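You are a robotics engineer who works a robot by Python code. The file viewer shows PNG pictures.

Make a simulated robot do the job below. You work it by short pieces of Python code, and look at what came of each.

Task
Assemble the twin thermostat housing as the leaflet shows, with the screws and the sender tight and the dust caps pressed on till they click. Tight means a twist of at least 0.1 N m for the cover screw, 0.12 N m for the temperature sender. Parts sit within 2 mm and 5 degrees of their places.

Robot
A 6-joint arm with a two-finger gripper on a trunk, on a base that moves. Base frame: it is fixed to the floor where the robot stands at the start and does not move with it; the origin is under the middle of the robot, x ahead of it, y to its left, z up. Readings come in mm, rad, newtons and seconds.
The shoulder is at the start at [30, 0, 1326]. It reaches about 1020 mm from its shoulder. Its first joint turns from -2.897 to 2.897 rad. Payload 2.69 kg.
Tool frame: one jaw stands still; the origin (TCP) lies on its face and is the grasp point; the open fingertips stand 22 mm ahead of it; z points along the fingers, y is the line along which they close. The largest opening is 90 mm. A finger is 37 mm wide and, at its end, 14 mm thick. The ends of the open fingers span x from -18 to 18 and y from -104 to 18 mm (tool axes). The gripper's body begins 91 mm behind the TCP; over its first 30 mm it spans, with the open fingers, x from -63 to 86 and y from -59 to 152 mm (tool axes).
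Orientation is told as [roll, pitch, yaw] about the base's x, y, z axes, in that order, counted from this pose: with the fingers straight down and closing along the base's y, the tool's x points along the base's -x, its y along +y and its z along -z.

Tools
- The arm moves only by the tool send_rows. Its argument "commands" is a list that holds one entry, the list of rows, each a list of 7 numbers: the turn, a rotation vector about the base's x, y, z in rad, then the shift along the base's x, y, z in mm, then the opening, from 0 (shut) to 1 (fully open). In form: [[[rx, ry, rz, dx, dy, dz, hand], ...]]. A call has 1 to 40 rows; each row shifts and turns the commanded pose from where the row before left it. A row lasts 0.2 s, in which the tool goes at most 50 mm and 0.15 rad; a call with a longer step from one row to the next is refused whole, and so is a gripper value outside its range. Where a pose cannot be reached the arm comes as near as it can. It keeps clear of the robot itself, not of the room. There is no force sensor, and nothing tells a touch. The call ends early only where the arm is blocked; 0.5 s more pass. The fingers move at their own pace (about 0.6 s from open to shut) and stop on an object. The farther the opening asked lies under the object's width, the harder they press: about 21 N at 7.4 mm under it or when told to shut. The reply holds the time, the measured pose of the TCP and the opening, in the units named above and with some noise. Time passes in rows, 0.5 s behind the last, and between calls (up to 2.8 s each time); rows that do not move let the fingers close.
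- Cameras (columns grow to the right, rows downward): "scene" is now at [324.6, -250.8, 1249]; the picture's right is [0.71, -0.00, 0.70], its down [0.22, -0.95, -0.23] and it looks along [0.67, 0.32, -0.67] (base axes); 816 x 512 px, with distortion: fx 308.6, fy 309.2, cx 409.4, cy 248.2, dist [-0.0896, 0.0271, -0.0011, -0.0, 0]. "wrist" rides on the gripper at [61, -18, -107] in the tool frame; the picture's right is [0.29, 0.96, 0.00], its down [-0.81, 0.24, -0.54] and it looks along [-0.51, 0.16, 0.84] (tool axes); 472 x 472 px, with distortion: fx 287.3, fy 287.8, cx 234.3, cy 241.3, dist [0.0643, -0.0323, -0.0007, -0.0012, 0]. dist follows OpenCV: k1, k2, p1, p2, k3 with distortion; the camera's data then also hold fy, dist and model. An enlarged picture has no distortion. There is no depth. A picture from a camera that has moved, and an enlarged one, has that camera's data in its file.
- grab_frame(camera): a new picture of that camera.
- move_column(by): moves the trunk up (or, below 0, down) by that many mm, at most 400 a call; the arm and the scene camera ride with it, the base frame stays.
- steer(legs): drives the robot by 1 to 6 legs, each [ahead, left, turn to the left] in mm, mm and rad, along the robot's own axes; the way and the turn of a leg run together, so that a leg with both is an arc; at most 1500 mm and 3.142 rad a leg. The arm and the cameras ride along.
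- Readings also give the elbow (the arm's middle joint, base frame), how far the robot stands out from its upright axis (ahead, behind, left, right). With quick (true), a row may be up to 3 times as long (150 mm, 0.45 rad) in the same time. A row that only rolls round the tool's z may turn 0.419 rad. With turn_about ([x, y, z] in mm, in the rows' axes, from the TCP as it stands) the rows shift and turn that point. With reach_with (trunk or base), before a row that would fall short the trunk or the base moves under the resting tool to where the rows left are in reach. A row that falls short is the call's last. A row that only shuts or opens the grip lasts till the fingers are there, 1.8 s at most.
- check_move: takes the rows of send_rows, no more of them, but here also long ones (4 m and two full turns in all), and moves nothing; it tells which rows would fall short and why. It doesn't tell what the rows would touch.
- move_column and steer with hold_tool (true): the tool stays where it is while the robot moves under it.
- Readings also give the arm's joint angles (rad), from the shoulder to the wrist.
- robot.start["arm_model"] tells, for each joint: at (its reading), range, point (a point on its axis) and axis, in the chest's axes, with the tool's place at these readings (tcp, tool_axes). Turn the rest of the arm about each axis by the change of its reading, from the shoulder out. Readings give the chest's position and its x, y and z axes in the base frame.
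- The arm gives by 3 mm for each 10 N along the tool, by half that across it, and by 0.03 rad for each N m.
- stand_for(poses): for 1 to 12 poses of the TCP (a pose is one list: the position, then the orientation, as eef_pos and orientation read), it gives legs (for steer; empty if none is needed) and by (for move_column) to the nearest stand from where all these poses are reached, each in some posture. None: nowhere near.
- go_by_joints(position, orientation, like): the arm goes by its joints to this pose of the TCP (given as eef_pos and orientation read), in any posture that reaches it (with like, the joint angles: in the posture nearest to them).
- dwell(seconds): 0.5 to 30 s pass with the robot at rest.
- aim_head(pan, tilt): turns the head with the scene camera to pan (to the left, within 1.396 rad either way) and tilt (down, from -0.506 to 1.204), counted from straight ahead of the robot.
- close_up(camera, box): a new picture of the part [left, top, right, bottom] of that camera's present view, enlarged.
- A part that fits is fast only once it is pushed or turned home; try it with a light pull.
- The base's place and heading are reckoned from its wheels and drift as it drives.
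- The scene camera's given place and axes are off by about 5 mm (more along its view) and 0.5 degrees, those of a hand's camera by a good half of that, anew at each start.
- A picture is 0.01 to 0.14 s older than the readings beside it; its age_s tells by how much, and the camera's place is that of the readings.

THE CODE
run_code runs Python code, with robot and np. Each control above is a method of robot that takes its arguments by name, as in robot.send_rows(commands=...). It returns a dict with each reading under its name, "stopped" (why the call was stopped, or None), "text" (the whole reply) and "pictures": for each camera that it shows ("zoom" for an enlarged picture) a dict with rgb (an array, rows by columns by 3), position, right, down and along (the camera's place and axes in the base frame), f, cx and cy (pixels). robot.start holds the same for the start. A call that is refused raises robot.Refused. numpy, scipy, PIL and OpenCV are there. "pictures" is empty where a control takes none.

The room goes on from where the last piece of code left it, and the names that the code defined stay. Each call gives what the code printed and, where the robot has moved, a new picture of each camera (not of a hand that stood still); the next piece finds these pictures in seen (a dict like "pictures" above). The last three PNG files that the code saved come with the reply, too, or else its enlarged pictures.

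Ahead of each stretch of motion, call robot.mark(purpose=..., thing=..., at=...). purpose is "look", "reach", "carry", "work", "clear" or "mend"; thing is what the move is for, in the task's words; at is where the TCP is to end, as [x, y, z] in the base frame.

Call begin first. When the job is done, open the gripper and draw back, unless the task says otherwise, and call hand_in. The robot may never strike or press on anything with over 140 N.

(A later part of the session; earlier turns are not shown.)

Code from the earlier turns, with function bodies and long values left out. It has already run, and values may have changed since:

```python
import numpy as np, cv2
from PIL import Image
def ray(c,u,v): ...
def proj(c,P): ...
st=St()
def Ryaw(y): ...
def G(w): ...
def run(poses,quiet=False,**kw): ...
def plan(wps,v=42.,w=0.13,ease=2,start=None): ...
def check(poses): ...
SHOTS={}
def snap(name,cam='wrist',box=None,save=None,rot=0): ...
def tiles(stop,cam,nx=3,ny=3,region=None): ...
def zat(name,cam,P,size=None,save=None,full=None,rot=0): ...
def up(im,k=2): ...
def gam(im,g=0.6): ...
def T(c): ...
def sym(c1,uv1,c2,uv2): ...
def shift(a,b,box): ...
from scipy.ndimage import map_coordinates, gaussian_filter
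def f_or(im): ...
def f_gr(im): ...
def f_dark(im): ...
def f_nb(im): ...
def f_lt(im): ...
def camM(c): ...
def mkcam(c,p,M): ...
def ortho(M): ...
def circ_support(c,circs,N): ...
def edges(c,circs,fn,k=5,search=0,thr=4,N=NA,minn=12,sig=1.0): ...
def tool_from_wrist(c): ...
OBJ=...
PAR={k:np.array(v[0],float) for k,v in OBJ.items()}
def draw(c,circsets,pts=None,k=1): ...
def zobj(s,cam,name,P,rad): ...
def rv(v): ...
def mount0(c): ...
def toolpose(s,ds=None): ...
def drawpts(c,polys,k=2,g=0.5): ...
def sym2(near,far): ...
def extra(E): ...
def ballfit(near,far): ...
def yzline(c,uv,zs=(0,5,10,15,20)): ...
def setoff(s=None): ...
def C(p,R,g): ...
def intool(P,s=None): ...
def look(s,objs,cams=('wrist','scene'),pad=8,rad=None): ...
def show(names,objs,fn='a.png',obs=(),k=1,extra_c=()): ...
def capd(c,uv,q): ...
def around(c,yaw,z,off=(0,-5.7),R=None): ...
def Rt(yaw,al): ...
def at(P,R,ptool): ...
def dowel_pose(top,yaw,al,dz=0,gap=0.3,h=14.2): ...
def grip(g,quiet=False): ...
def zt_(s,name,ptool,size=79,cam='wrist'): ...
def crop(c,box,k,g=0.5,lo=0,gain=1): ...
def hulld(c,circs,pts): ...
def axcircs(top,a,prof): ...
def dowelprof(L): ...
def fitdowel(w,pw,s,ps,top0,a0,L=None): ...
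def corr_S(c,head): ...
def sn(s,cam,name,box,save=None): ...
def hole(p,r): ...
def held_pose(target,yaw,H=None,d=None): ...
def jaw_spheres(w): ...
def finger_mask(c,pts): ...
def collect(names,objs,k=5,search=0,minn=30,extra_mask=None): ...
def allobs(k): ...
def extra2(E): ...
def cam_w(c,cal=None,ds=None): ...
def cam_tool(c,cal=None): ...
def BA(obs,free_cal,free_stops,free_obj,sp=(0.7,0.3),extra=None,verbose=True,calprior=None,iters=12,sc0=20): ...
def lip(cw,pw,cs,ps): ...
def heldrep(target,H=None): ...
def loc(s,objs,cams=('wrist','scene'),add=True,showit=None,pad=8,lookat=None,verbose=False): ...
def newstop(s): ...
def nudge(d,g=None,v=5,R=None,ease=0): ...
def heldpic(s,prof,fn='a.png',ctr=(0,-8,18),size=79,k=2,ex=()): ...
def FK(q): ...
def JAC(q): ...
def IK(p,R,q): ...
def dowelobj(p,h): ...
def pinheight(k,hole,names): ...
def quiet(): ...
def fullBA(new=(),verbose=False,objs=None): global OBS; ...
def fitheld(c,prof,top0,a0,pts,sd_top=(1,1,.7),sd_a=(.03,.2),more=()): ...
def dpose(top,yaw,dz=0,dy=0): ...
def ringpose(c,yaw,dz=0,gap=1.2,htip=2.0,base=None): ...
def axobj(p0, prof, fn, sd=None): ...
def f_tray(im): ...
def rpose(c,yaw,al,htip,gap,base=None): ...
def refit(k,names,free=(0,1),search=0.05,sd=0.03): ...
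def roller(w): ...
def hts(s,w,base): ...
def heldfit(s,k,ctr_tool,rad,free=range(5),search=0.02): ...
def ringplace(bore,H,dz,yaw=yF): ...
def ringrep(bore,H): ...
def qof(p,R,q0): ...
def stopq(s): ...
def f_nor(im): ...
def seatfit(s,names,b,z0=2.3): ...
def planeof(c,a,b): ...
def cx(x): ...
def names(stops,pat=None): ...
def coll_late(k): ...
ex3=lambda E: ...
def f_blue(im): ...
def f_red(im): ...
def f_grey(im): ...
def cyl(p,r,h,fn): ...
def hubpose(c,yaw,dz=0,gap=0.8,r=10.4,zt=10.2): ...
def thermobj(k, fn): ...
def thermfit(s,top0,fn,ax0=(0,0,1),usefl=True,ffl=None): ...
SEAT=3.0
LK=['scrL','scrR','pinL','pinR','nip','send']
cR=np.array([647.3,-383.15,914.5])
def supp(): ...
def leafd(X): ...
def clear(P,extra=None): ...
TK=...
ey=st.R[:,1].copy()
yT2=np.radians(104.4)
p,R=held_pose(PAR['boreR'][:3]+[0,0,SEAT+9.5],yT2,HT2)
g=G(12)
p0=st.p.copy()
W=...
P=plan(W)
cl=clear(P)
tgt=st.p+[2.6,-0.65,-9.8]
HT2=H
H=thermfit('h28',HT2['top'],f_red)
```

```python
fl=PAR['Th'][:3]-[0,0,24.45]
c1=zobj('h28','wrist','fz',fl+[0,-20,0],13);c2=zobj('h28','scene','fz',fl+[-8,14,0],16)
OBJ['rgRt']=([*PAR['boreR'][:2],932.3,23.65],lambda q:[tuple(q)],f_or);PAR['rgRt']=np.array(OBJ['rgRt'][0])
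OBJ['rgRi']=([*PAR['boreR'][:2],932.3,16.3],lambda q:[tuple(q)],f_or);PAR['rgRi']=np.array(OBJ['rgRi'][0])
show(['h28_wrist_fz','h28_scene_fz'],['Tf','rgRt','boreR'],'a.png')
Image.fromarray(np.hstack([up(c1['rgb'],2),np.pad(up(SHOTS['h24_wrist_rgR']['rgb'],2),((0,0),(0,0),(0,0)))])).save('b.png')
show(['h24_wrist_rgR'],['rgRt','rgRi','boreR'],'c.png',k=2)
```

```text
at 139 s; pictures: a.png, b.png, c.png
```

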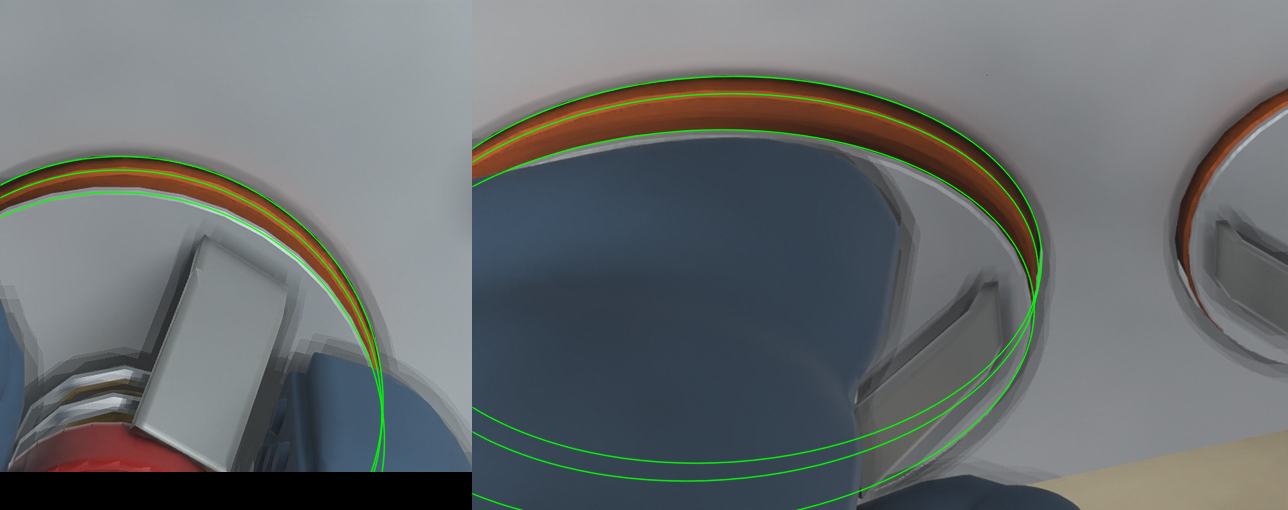

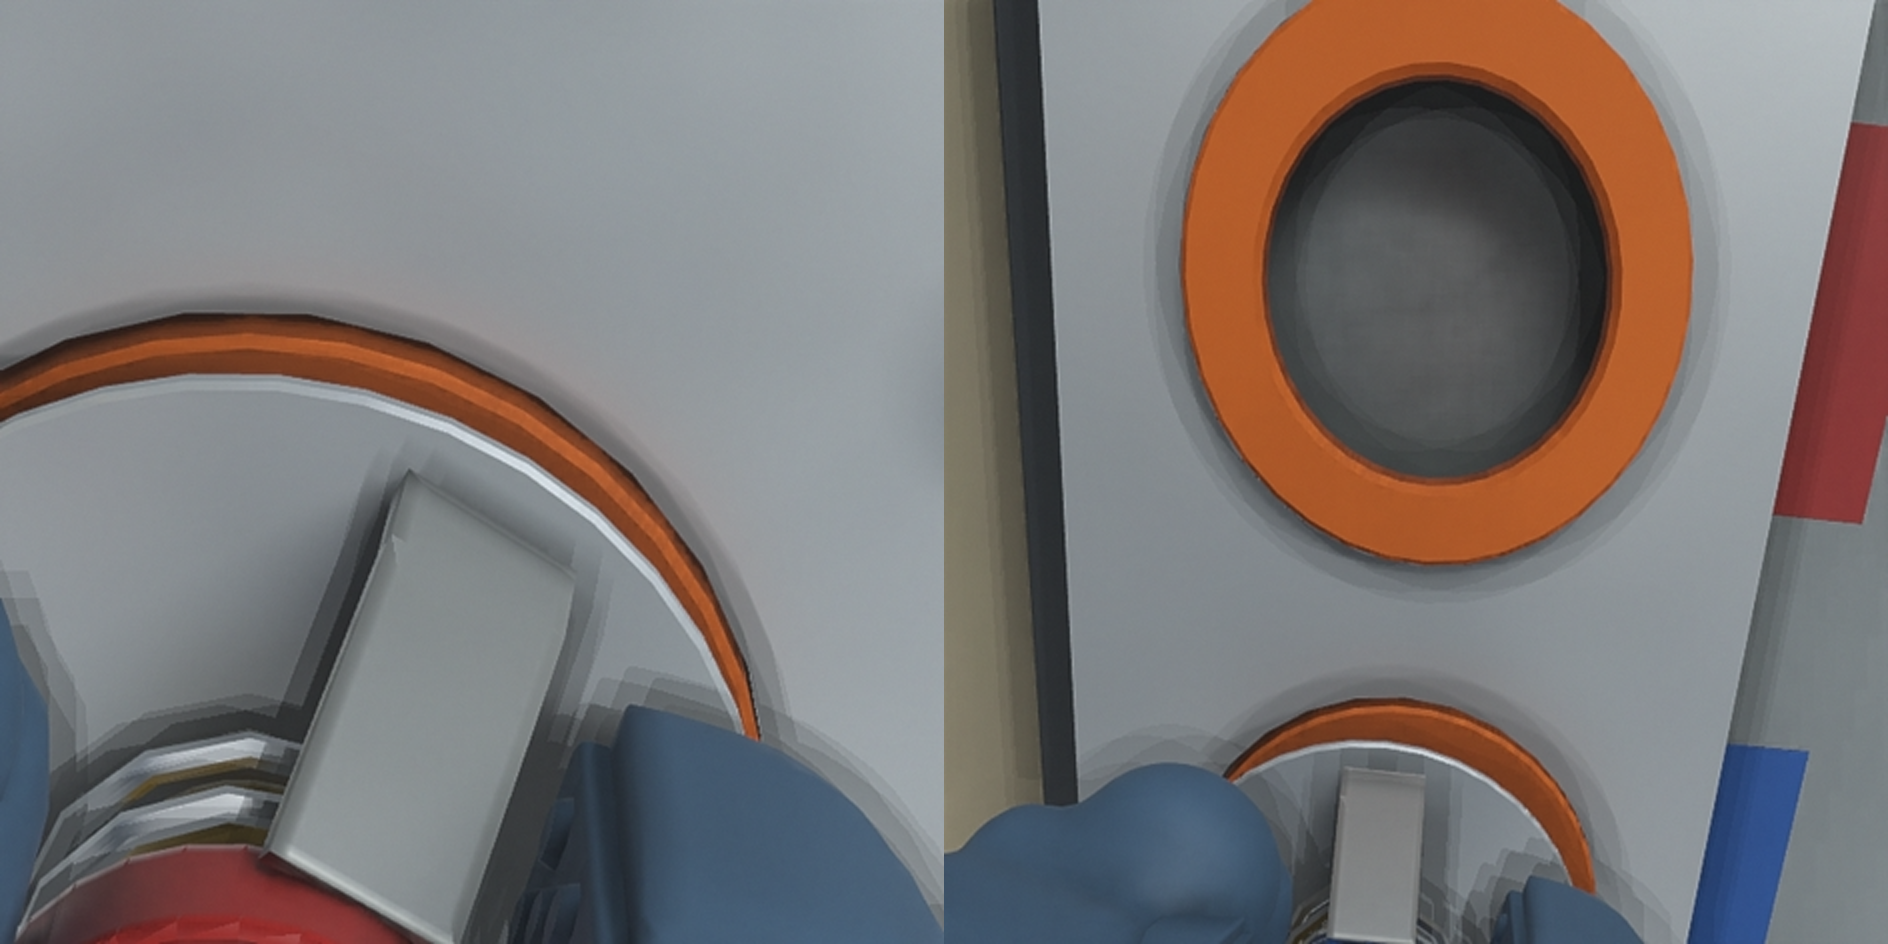

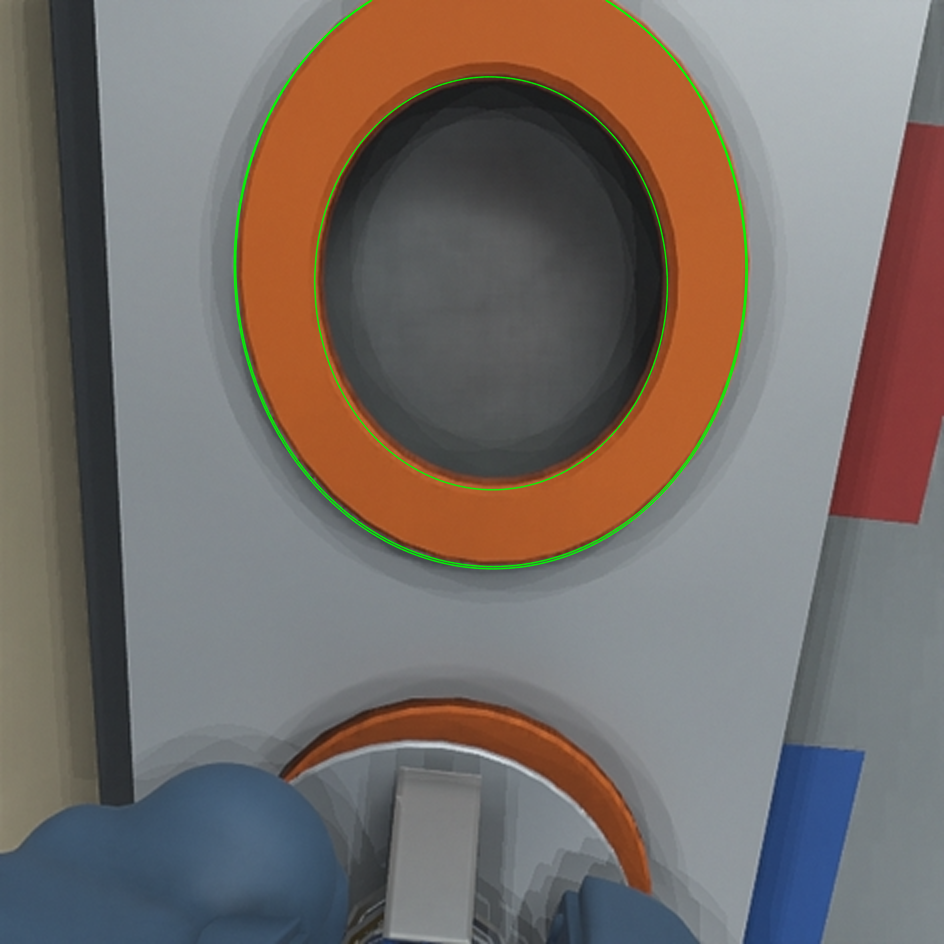

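```python
p0=st.p.copy();tgt=p0+[-1.1,-0.15,0]
robot.mark(purpose='carry',thing='red thermostat',at=[float(x) for x in tgt])
run([(p0+[-0.3,0,3.6],st.R,st.g),(p0+[-1.3,-0.15,3.6],st.R,st.g),(p0+[-1.2,-0.15,1.8],st.R,st.g),(tgt,st.R,st.g)])
o=loc('h29',LK)
H=thermfit('h29',HT2['top'],f_red);heldrep(PAR['boreR'][:3]+[0,0,SEAT],H);heldrep(PAR['boreR'][:3]+[0,0,SEAT],HT2)
```

```text
t 140.4 cmd [566.79 348.72 963.03] [-0.0, 0.001, 1.827] meas [566.9, 349.9, 967.8] [-0.002, -0.004, 1.82] err [0.11 1.18 4.77] w 19.8 chest [3.8, 2.0, 1326.3] J [-0.578, 1.08, 0.0, 1.41, 0.005, 0.644, -1.246]
good pts 289 in 4 poor [('wrist_scrR', 'scrR', 89, 0.7), ('wrist_pinR', 'pinR', 89, 1.0), ('scene_send', 'send', 90, 0.8)] DS [-0.73  0.3  -0.58 -0.37 -0.12 -0.08]
true [564.99 349.53 968.73] [-0.0031, -0.0024, 1.8215] cmd-true [ 1.8  -0.81 -5.7 ] [-4.07  1.86  5.59]
in tool [  0.7  -10.79   6.19] [0.004, -0.0, 1.0] [('h29_wrist_T', 'Th', 40, 0.3), ('h29_scene_T', 'Tf', 8, 1.9)]
part end - target [0.05 0.22 4.24] axis [0.003, -0.0, -1.0]
part end - target [0.05 0.24 4.22] axis [0.003, 0.004, -1.0]
at 140 s; pictures: scene, wrist, a.png
```

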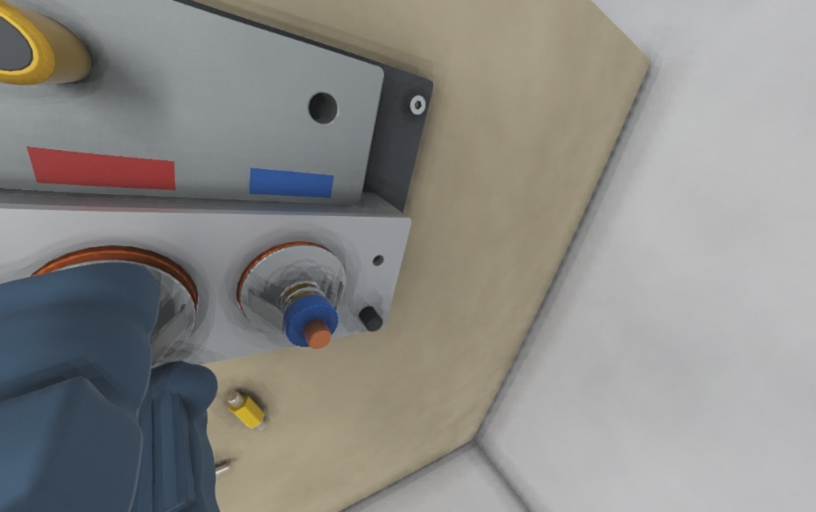

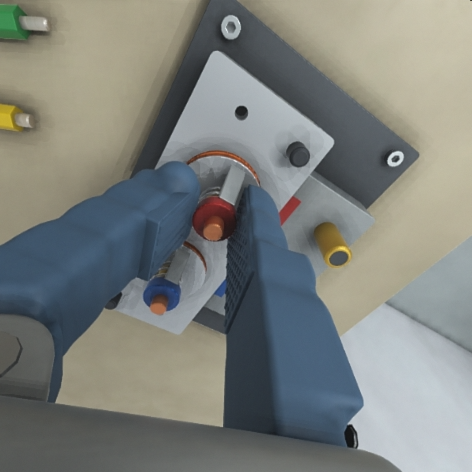

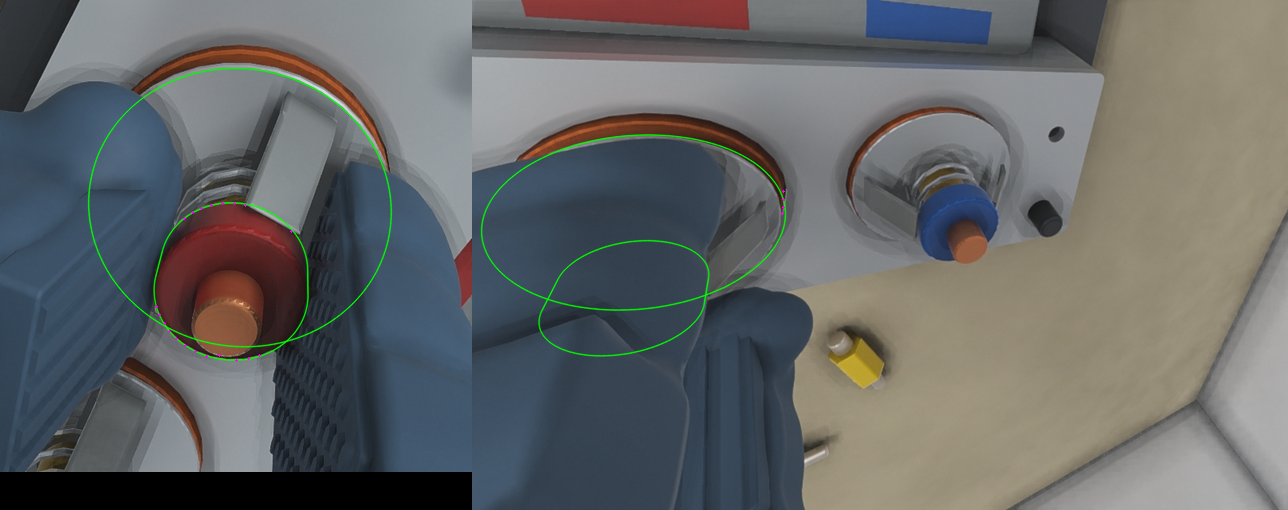

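```python
p0=st.p.copy();tgt=p0+[-1.3,-0.3,5.6]
robot.mark(purpose='mend',thing='red thermostat',at=[float(x) for x in tgt])
run([(p0+[-0.4,0,4.6],st.R,st.g),(tgt,st.R,st.g)])
o=loc('h30',LK)
H=thermfit('h30',HT2['top'],f_red);heldrep(PAR['boreR'][:3]+[0,0,SEAT],H);heldrep(PAR['boreR'][:3]+[0,0,SEAT],HT2)
fl=PAR['Th'][:3]-[0,0,24.45]
c1=zobj('h30','wrist','fz',fl+[0,-16,0],17);c2=zobj('h30','scene','fz',fl+[-8,10,0],18)
show(['h30_wrist_fz','h30_scene_fz'],['Tf','rgRt','boreR'],'b.png')
```

```text
t 141.2 cmd [565.49 348.42 968.63] [-0.0, 0.001, 1.827] meas [564.8, 348.8, 970.3] [0.001, -0.003, 1.817] err [-0.69  0.38  1.67] w 19.8 chest [3.7, 2.6, 1325.5] J [-0.578, 1.075, 0.0, 1.414, 0.005, 0.649, -1.246]
good pts 381 in 5 poor [('wrist_pinR', 'pinR', 90, 1.0), ('scene_send', 'send', 90, 0.8)] DS [-0.38  0.55 -0.41 -0.28 -0.12 -0.06]
true [564.53 348.72 971.01] [0.0008, -0.0017, 1.8203] cmd-true [ 0.96 -0.3  -2.38] [-2.49 -1.7   6.79]
in tool [  0.75 -10.77   6.21] [-0.0, -0.001, 1.0] [('h30_wrist_T', 'Th', 36, 0.2)]
part end - target [-0.55 -0.61  6.46] axis [-0.0, 0.002, -1.0]
part end - target [-0.52 -0.64  6.46] axis [-0.001, 0.002, -1.0]
at 141 s; pictures: scene, wrist, a.png, b.png
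```

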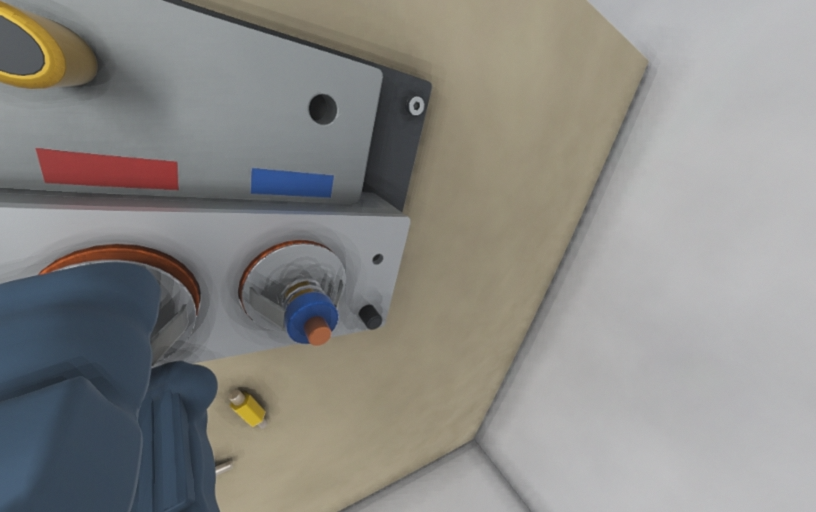

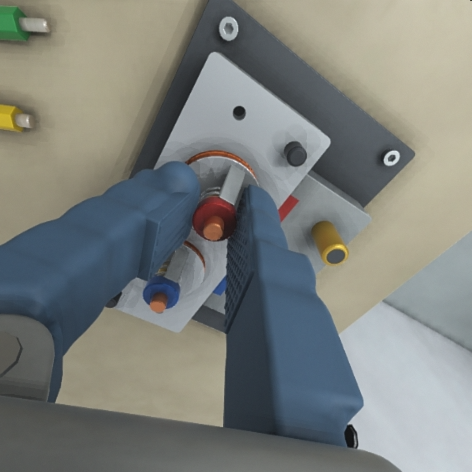

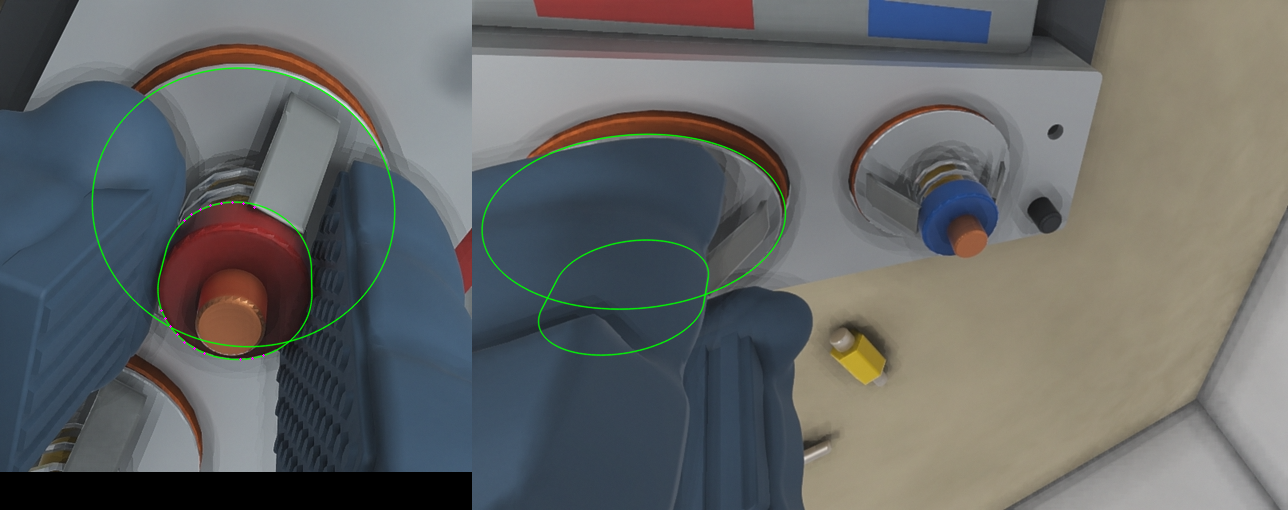

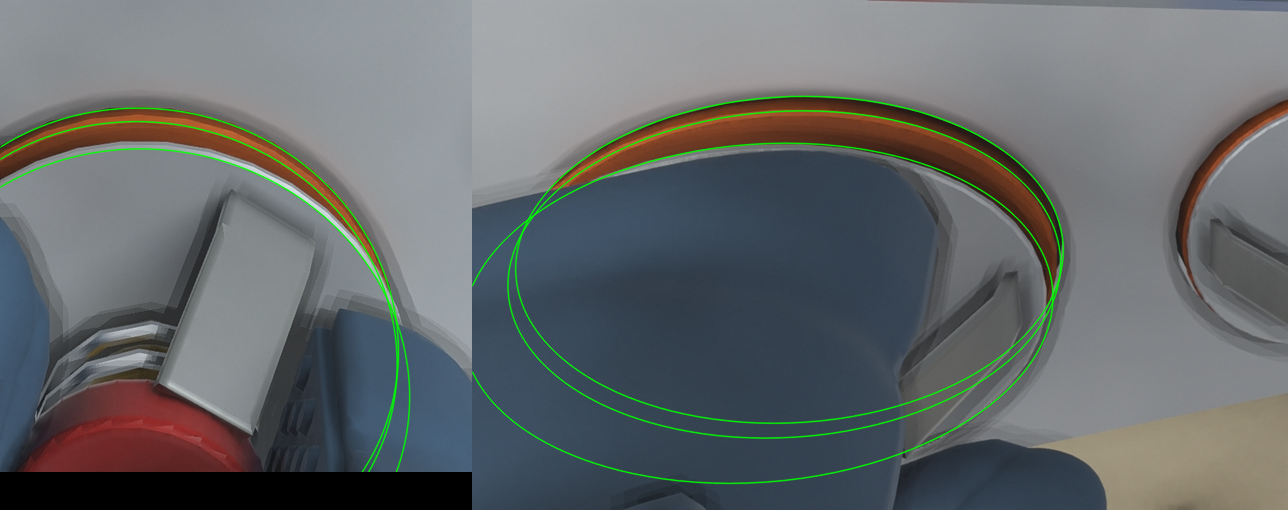

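```python
tgt=st.p+[0,0,-6.6]
robot.mark(purpose='carry',thing='red thermostat',at=[float(x) for x in tgt])
run(plan([(tgt,st.R,st.g)],v=2.2,ease=0))
o=loc('h31',LK)
H=thermfit('h31',HT2['top'],f_red);heldrep(PAR['boreR'][:3]+[0,0,SEAT],H);heldrep(PAR['boreR'][:3]+[0,0,SEAT],HT2)
```

```text
t 142.3 cmd [565.49 348.42 962.03] [-0.0, 0.001, 1.827] meas [565.2, 349.2, 967.5] [-0.002, -0.004, 1.822] err [-0.29  0.78  5.47] w 19.8 chest [4.3, 2.8, 1325.9] J [-0.578, 1.079, 0.0, 1.412, 0.005, 0.641, -1.246]
good pts 464 in 6 poor [('wrist_pinR', 'pinR', 89, 1.0)] DS [-0.18 -1.1   0.2  -0.44 -0.01 -0.26]
true [564.7  349.03 968.91] [-0.0044, -0.0028, 1.8211] cmd-true [ 0.8  -0.61 -6.88] [-4.85  3.07  6.06]
in tool [  0.66 -10.87   6.07] [0.0, 0.001, 1.0] [('h31_wrist_T', 'Th', 39, 0.3), ('h31_scene_T', 'Tf', 8, 2.0)]
part end - target [-0.21 -0.12  4.55] axis [0.002, 0.003, -1.0]
part end - target [-0.21 -0.24  4.41] axis [0.004, 0.005, -1.0]
at 142 s; pictures: scene, wrist, a.png
```

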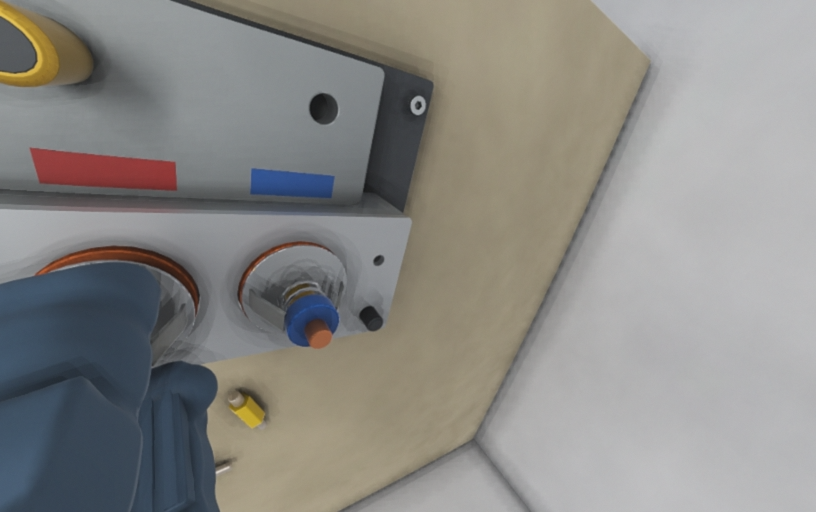

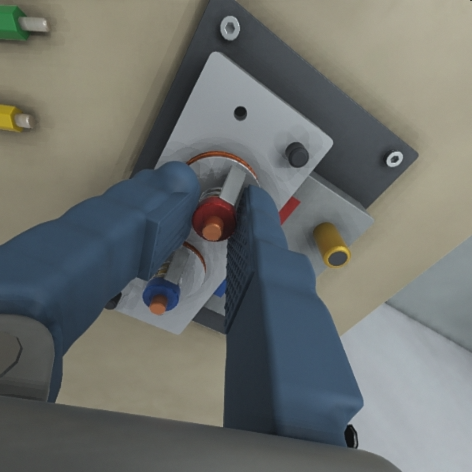

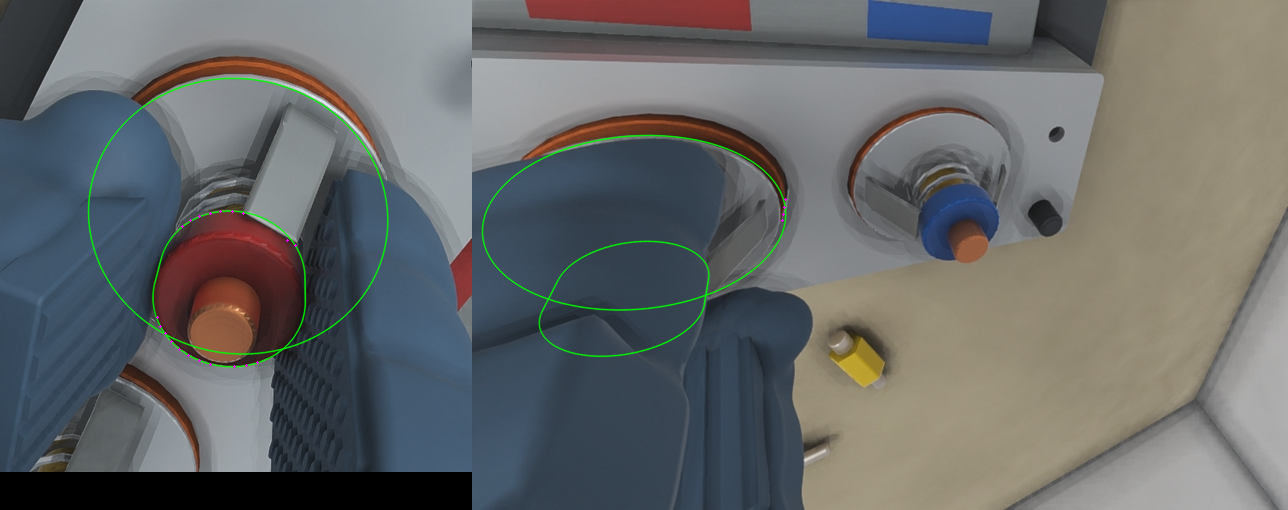

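```python
fl=PAR['Th'][:3]-[0,0,24.45]
a=[zobj('h31','scene',f'g{i}',fl+np.array([23.5*np.cos(t),23.5*np.sin(t),-2]),5) for i,t in enumerate(np.radians([190,140,95]))]
b=zobj('h31','scene','blue',PAR['boreL'][:3]+[0,0,8],24)
Image.fromarray(np.vstack([np.hstack([gam(a[0]['rgb']),gam(a[1]['rgb'])]),np.hstack([gam(a[2]['rgb']),gam(b['rgb'])])])).save('a.png')
w=[zobj('h31','wrist',f'g{i}',fl+np.array([23.5*np.cos(t),23.5*np.sin(t),-2]),5) for i,t in enumerate(np.radians([300,240,90]))]
Image.fromarray(np.hstack([gam(x['rgb']) for x in w])).save('b.png')
print([n for n in SHOTS if n.startswith(('t18','h24','h20','h15','h19'))])
```

```text
['h15_wrist', 'h15_scene', 'h15_wrist_scrL', 'h15_wrist_scrR', 'h15_wrist_boreR', 'h15_wrist_pinL', 'h15_wrist_pinR', 'h15_scene_scrR', 'h15_scene_boreR', 'h15_scene_pinR', 'h15_wrist_HrA', 'h15_scene_HrA', 'h15_scene_cov', 'h15_wrist_send', 'h15_scene_nip', 'h19_wrist', 'h19_scene', 'h19_wrist_scrL', 'h19_wrist_boreR', 'h19_wrist_pinL', 'h19_scene_boreR', 'h19_wrist_HrA', 'h19_scene_HrA', 'h19_scene_rz', 'h20_wrist', 'h20_scene', 'h20_wrist_scrR', 'h20_wrist_pinR', 'h20_scene_scrR', 'h20_scene_pinR', 'h20_scene_nip', 'h20_wrist_HrA', 'h20_scene_HrA', 'h20_scene_cov', 't18_wrist', 't18_scene', 't18_wrist_flR', 't18_wrist_red', 't18_wrist_hole1', 't18_wrist_T', 't18_scene_T', 't18_scene_hole', 'h24_wrist', 'h24_scene', 'h24_wrist_scrL', 'h24_wrist_pinL', 'h24_wrist_nip', 'h24_wrist_send', 'h24_scene_scrL', 'h24_scene_pinL', 'h24_wrist_T', 'h24_scene_T', 'h24_wrist_rgR', 'h24_wrist_rgL', 'h24_scene_rgL']
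at 142 s; pictures: a.png, b.png
```

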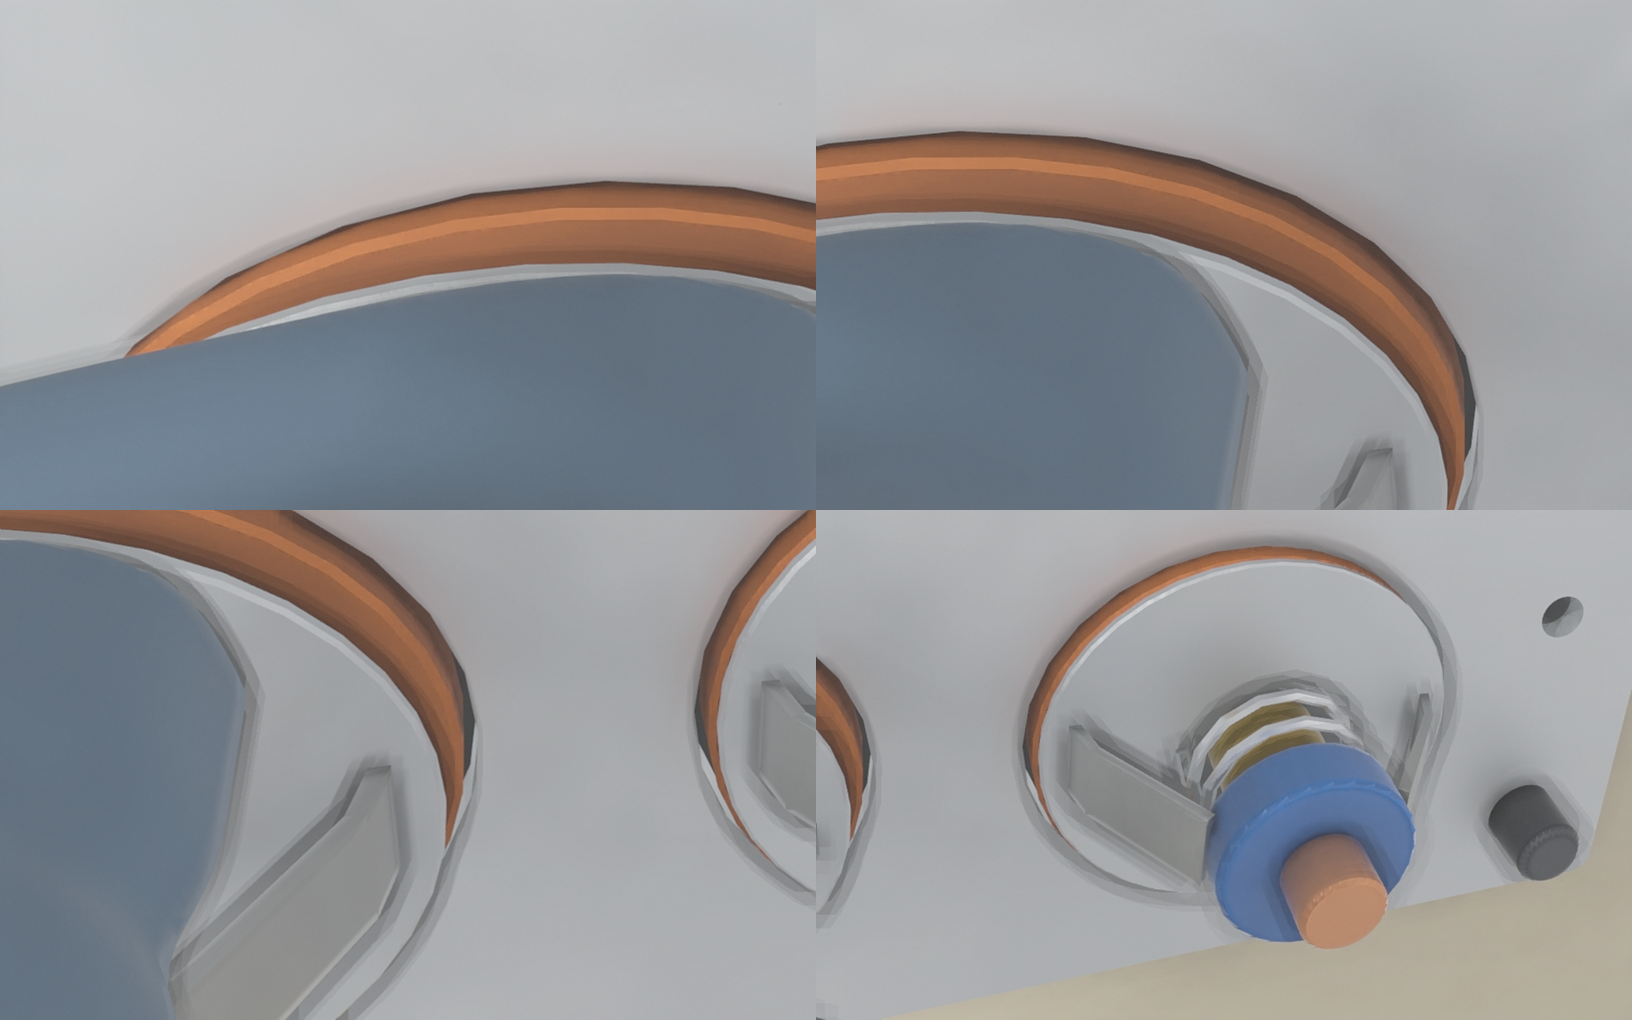

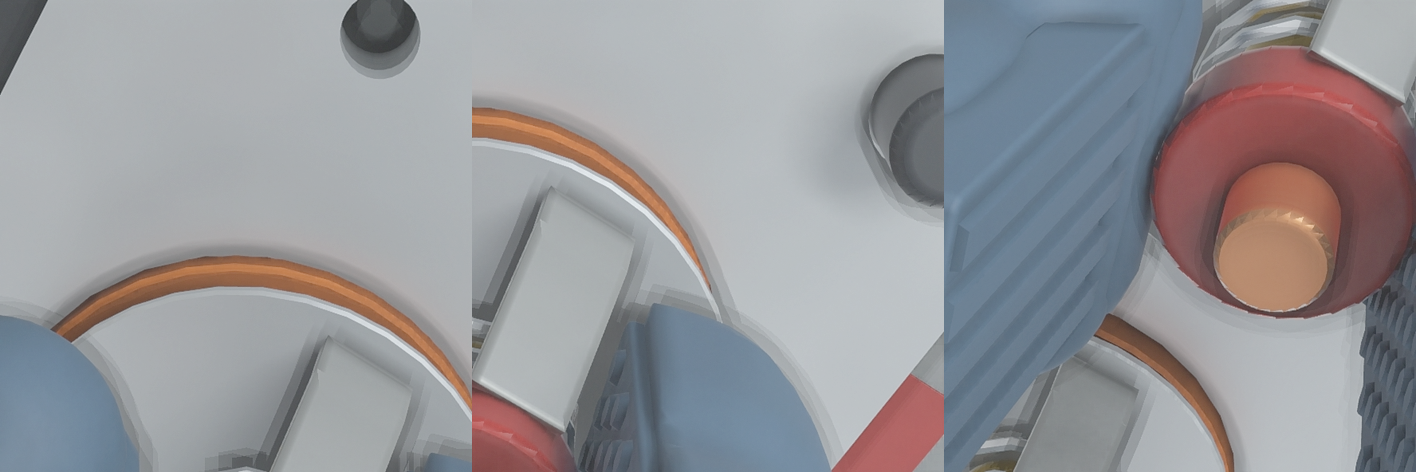

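```python
def radial(cn,ctr,z,r0,r1,angs,fn,sign=1,mode='max'):
    c=cam_w(SHOTS[cn]);F=gaussian_filter(fn(c['rgb']),0.8);rr=np.arange(r0,r1,0.02);out=[]
    for t in np.radians(angs):
        X=np.c_[ctr[0]+rr*np.cos(t),ctr[1]+rr*np.sin(t),np.full(len(rr),z)];uv=proj(c,X)
        if uv.min()<2 or uv[:,0].max()>F.shape[1]-3 or uv[:,1].max()>F.shape[0]-3: out.append(np.nan);continue
        pr=map_coordinates(F,[uv[:,1],uv[:,0]],order=3);g=np.gradient(pr,0.02)*sign;out.append(rr[g.argmax()] if g.max()>15 else np.nan)
    return np.array(out)
def unwrap(cn,ctr,z,r0=18,r1=27,a0=0,a1=360):
    c=cam_w(SHOTS[cn]);rr=np.arange(r1,r0,-0.05);aa=np.radians(np.arange(a0,a1,0.2))
    X=np.stack([ctr[0]+rr[:,None]*np.cos(aa),ctr[1]+rr[:,None]*np.sin(aa),np.full((len(rr),len(aa)),z)],-1);uv=proj(c,X.reshape(-1,3)).reshape(len(rr),len(aa),2).astype(np.float32)
    im=cv2.remap(gam(c['rgb']),uv[...,0],uv[...,1],cv2.INTER_CUBIC)
    for r in(23,24): im[int(round((r1-r)/0.05)),::6]=(0,255,0)
    for a in range(0,im.shape[1],150): im[:8,a]=(255,0,0)
    return im
bR=PAR['boreR'][:2];bL=PAR['boreL'][:2]
Image.fromarray(np.vstack([unwrap('h31_wrist_T',bR,932.3),unwrap('h31_scene_T',bR,932.3),unwrap('h31_wrist_T',bR,936.7),unwrap('h31_scene_T',bR,936.7),unwrap('h24_wrist_rgR',bR,932.3,14,27),unwrap('h31_scene_blue',bL,932.3),unwrap('h26_wrist_T',bL,932.3),unwrap('h26_scene_T',bL,932.3)])).save('a.png')
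```

```text
at 142 s; pictures: a.png
```

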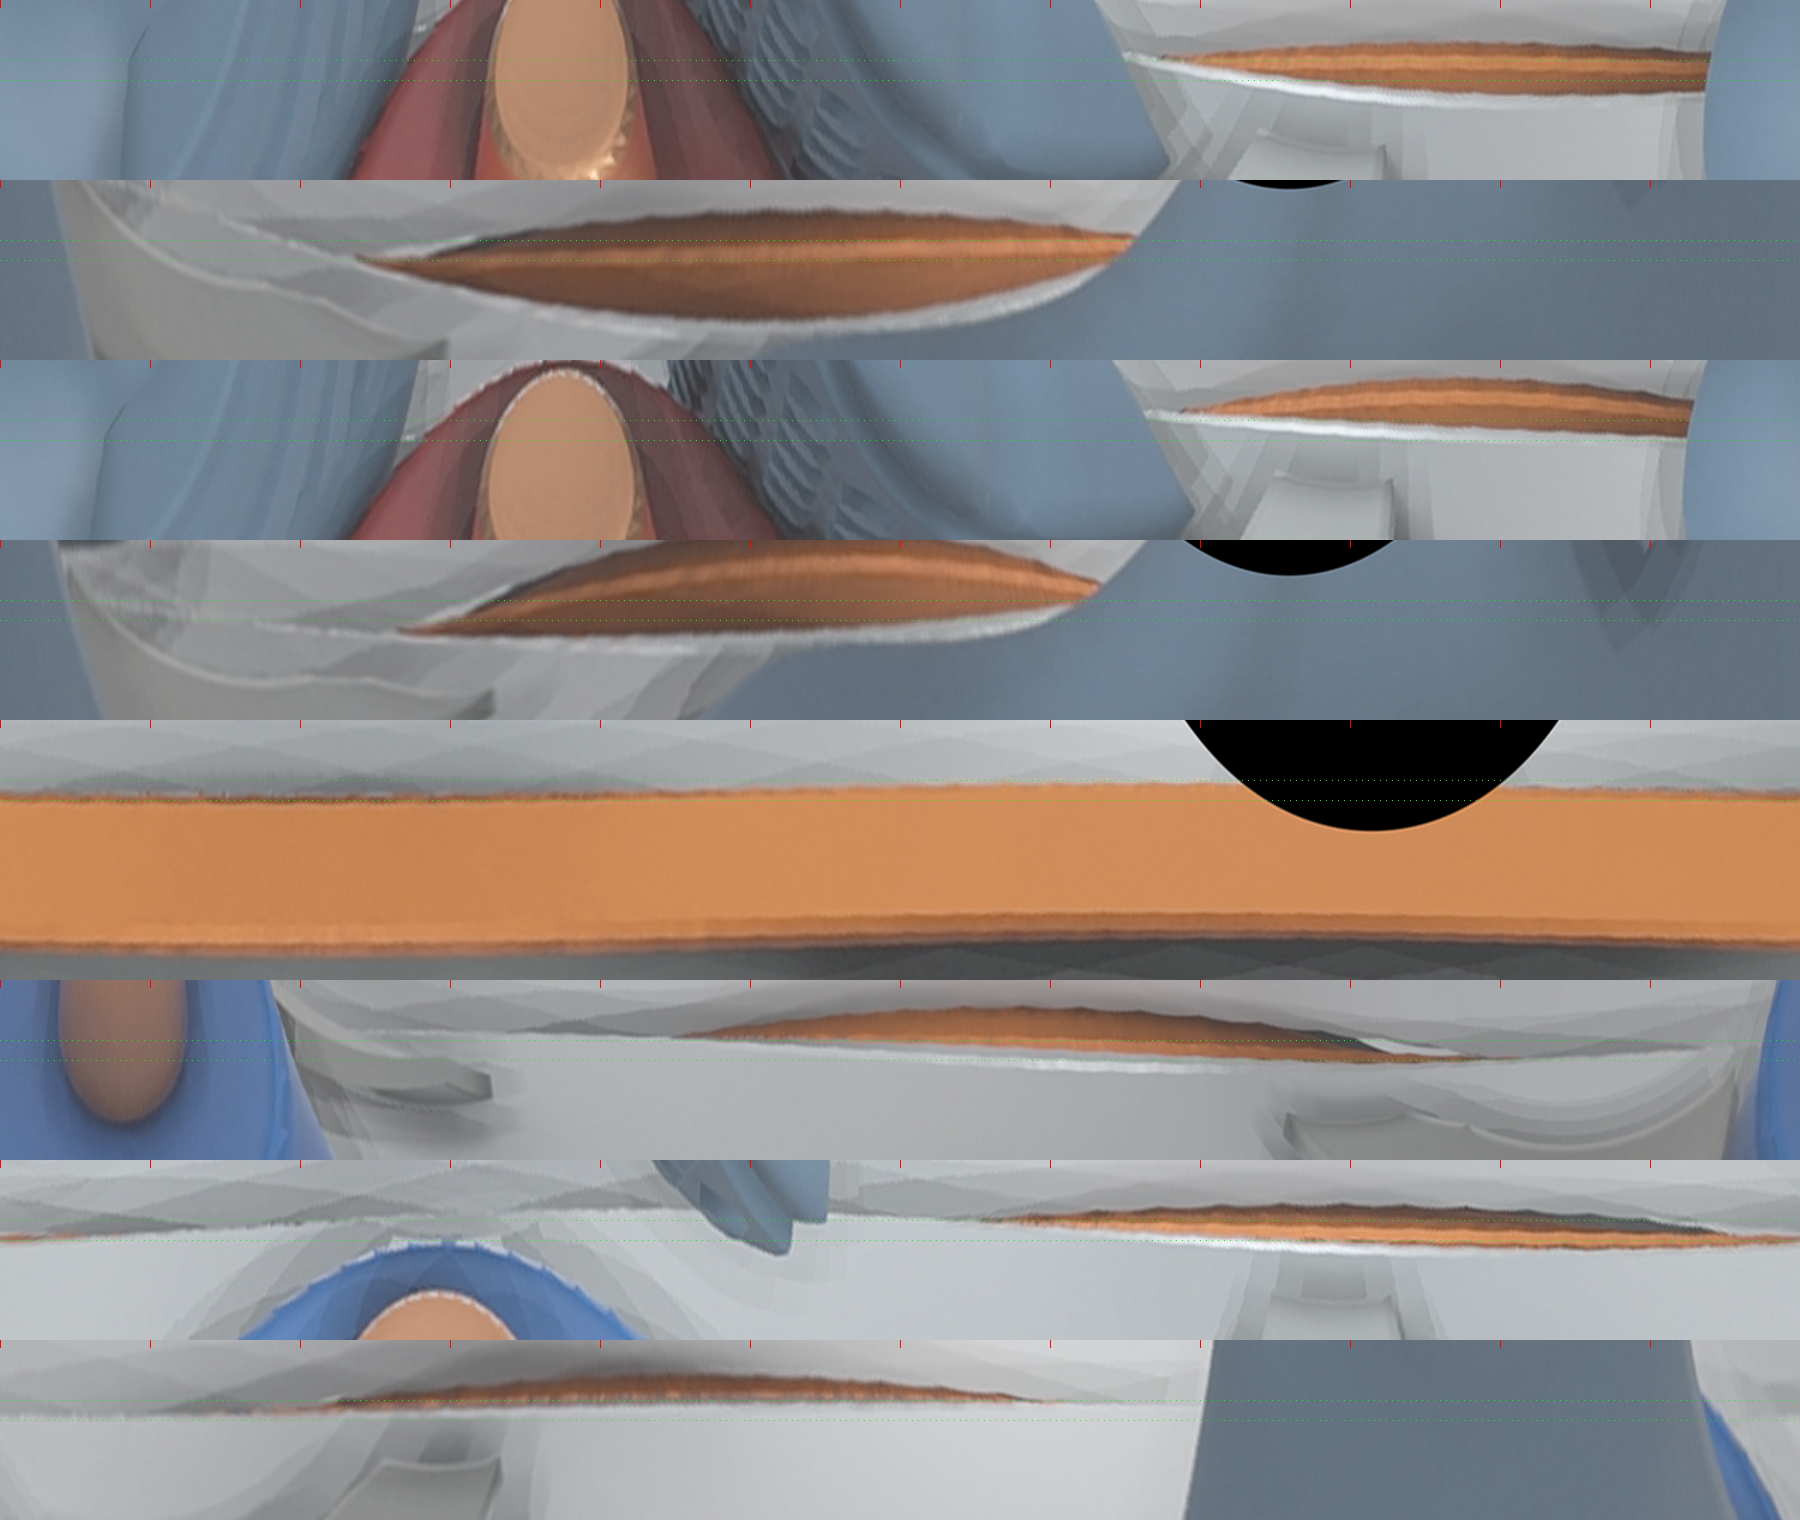

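```python
from scipy.optimize import least_squares
def edgepts(cn,ctr,z,r0,r1,angs,fn,sign=1):
    r=radial(cn,ctr,z,r0,r1,angs,fn,sign);t=np.radians(angs);m=~np.isnan(r)
    return [(cn,uv) for uv in proj(cam_w(SHOTS[cn]),np.c_[ctr[0]+r[m]*np.cos(t[m]),ctr[1]+r[m]*np.sin(t[m]),np.full(m.sum(),z)])]
def circfit(pts,q0,free,sd=None):
    rays=[ray(cam_w(SHOTS[cn]),*uv) for cn,uv in pts];Oo=np.array([r[0] for r in rays]);D=np.array([r[1] for r in rays]);q0=np.array(q0,float);free=list(free)
    def f(x):
        q=q0.copy();q[free]=x;n=np.array([q[4],q[5],1.]);X=Oo+D*(((q[:3]-Oo)@n)/(D@n))[:,None];return np.linalg.norm(X-q[:3],axis=1)-q[3]
    s=least_squares(f,q0[free],loss='soft_l1',f_scale=0.08);q=q0.copy();q[free]=s.x;return q,np.sqrt(np.mean(np.minimum(s.fun**2,0.25)))
def f_rb(im): im=im.astype(float);return 100*(im[...,0]-im[...,2])/(im.sum(2)/3+10)
for s,z in(('h27',942),('h28',937.4),('h29',937),('h30',939),('h31',937)):
    pts=edgepts(s+'_wrist_T',bR,z,21.5,25.6,np.arange(255,330,3.),f_rb)+edgepts(s+'_scene_T',bR,z,20.5,25.6,np.arange(92,205,3.),f_rb) if s!='h27' else edgepts(s+'_wrist_T',bR+[-2.9,.7],z,21.5,25.6,np.arange(255,330,3.),f_rb)+edgepts(s+'_scene_T',bR+[-2.9,.7],z,20.5,25.6,np.arange(105,195,3.),f_rb)
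    q,e=circfit(pts,[*bR,z,23.4,0,0],(0,1,2));print(s,len(pts),(q[:3]-[*bR,932.3]).round(2),round(e,3),'tool',intool(q[:3],s))
for s,aw,asn in(('h24',(235,300),(95,190)),('h25',(230,300),(80,150))):
    z=941 if s=='h24' else 932.3;c0=bL+([1.7,0] if s=='h24' else [-.5,.5])
    pts=edgepts(s+'_wrist_T',c0,z,21.5,25.6,np.arange(*aw,3.),f_rb)+edgepts(s+'_scene_T',c0,z,20.5,25.6,np.arange(*asn,3.),f_rb)
    q,e=circfit(pts,[*bL,z,23.4,0,0],(0,1,2));print(s,len(pts),(q[:3]-[*bL,932.3]).round(2),round(e,3),'tool',intool(q[:3],s))
pts=edgepts('h31_scene_blue',bL,932.3,21.5,25.6,np.arange(150,290,3.),f_rb)+edgepts('h26_wrist_T',bL,932.3,21.5,25.6,np.arange(220,350,3.),f_rb)+edgepts('h26_scene_T',bL,932.3,21.5,25.6,np.arange(85,190,3.),f_rb)
for fr in((0,1,2),(0,1,2,3)):
    q,e=circfit(pts,[*bL,932.3,23.4,0,0],fr);print('blue',len(pts),(q[:4]-[*bL,932.3,0]).round(2),round(e,3))
```

```text
h27 55 [-2.58  0.51 10.48] 0.031 tool [  1.04 -11.01  31.37]
h28 63 [ 0.36 -0.43  5.63] 0.037 tool [  1.08 -10.98  31.43]
h29 63 [ 0.26 -0.46  5.14] 0.056 tool [  1.5  -10.84  31.32]
h30 63 [-0.34 -1.15  7.41] 0.043 tool [  1.32 -10.86  31.29]
h31 63 [-0.32 -0.92  5.73] 0.056 tool [  1.41 -10.53  30.92]
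h24 54 [1.83 0.19 9.48] 0.059 tool [  0.57 -11.25  32.59]
h25 48 [-1.01  0.3   0.91] 0.049 tool [  0.61 -11.11  32.32]
blue 126 [-0.68  0.42  0.24 23.4 ] 0.056
blue 126 [-0.72  0.44  0.48 23.47] 0.046
at 142 s; pictures: none, as the robot has not moved
```

```python
p0=st.p.copy();tgt=p0+[0.25,0.9,0]
robot.mark(purpose='mend',thing='red thermostat',at=[float(x) for x in tgt])
run([(p0+[0.2,0.6,2.2],st.R,st.g),(p0+[0.3,1.2,2.2],st.R,st.g),(p0+[0.3,1.0,1.0],st.R,st.g),(tgt,st.R,st.g)])
o=loc('h32',LK)
H=thermfit('h32',HT2['top'],f_red);d=heldrep(PAR['boreR'][:3]+[0,0,SEAT],H)
def flg(s,z):
    pts=edgepts(s+'_wrist_T',bR,z,21.5,25.6,np.arange(255,330,3.),f_rb)+edgepts(s+'_scene_T',bR,z,20.5,25.6,np.arange(92,205,3.),f_rb)
    q,e=circfit(pts,[*bR,z,23.4,0,0],(0,1,2));print(s,len(pts),(q[:3]-[*bR,932.3]).round(2),round(e,3),'tool',intool(q[:3],s))
flg('h32',932.8+d[2])
```

```text
t 143.1 cmd [565.74 349.32 962.03] [-0.0, 0.001, 1.827] meas [565.4, 349.4, 967.3] [-0.001, -0.004, 1.821] err [-0.34  0.08  5.27] w 19.8 chest [4.3, 2.7, 1325.8] J [-0.578, 1.082, 0.0, 1.408, 0.003, 0.646, -1.244]
good pts 377 in 5 poor [('wrist_scrR', 'scrR', 88, 0.7), ('wrist_pinR', 'pinR', 89, 1.0)] DS [-0.13 -1.11  0.18 -0.47 -0.07 -0.25]
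true [564.99 349.25 968.66] [-0.0027, -0.0014, 1.8209] cmd-true [ 0.75  0.07 -6.62] [-2.98  1.75  6.19]
in tool [  0.62 -10.8    6.09] [0.001, 0.001, 1.0] [('h32_wrist_T', 'Th', 36, 0.3), ('h32_scene_T', 'Tf', 8, 2.3)]
part end - target [-0.02  0.04  4.26] axis [0.001, 0.001, -1.0]
h32 63 [-0.14 -0.8   5.5 ] 0.059 tool [  1.43 -10.44  30.89]
at 143 s; pictures: scene, wrist, a.png
```

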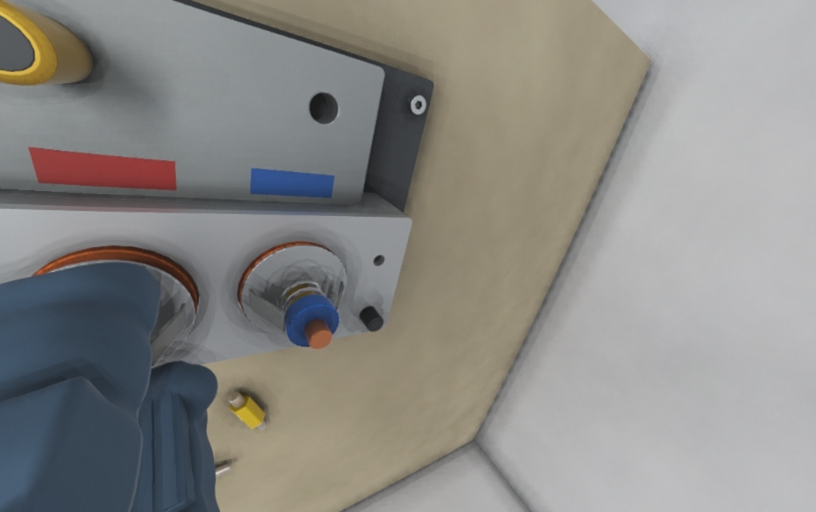

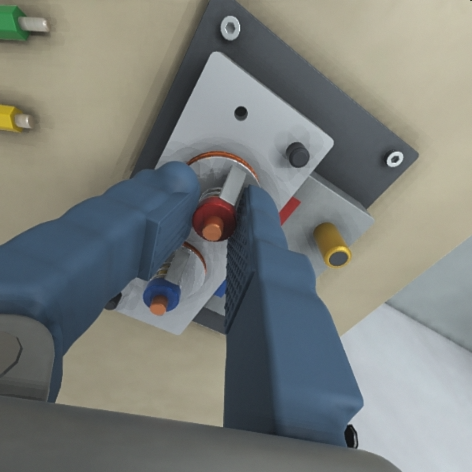

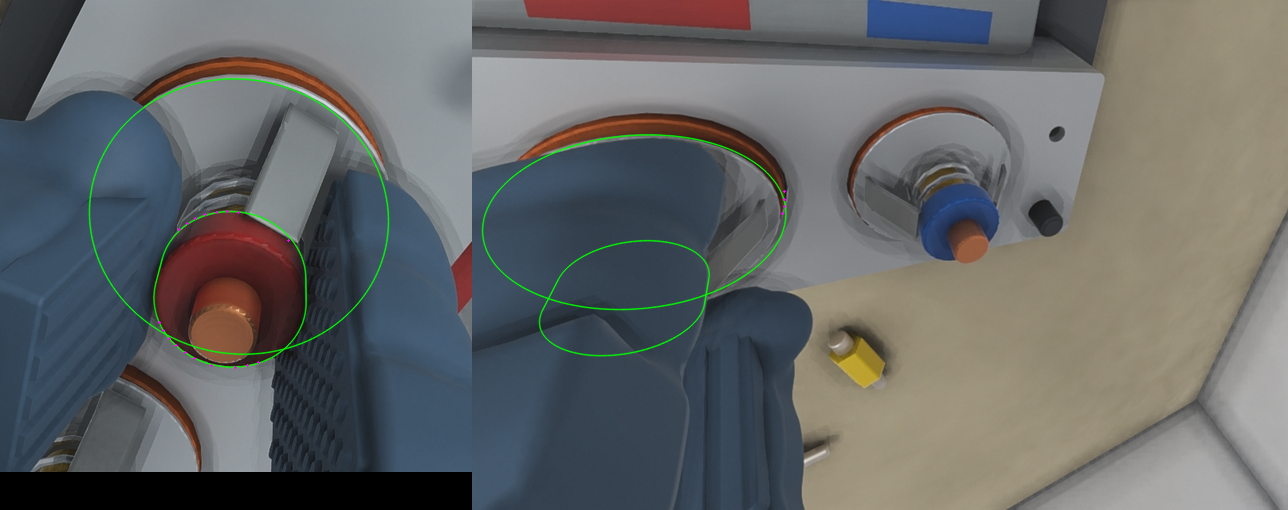

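```python
print([n for n in SHOTS if 'leaf' in n or n.startswith('m0') or not n[0] in 'mth'])
ims=[SHOTS[n]['rgb'] for n in('h11_wrist_boreL','h11_wrist_boreR','h12_wrist_boreL','h12_wrist_boreR')]
Image.fromarray(gam(np.hstack(ims))).save('a.png')
Image.fromarray(np.vstack([np.hstack([SHOTS['m1_scene_22']['rgb'],SHOTS['m1b_scene_22']['rgb']]),np.hstack([SHOTS['t18_scene_hole']['rgb'],SHOTS['h12_scene_boreR']['rgb']])])).save('b.png')
```

```text
['m1_leafabove', 'm0S3_a', 'm0S3_b', 'm0W3_a', 'm0W3_b', 'm0W3_c', 'm0S4_a', 'm0S4_b', 'm0S4_c', 'm0S4_d', 'm8_leaf', 't4_scene_leafabove']
at 143 s; pictures: a.png, b.png
```

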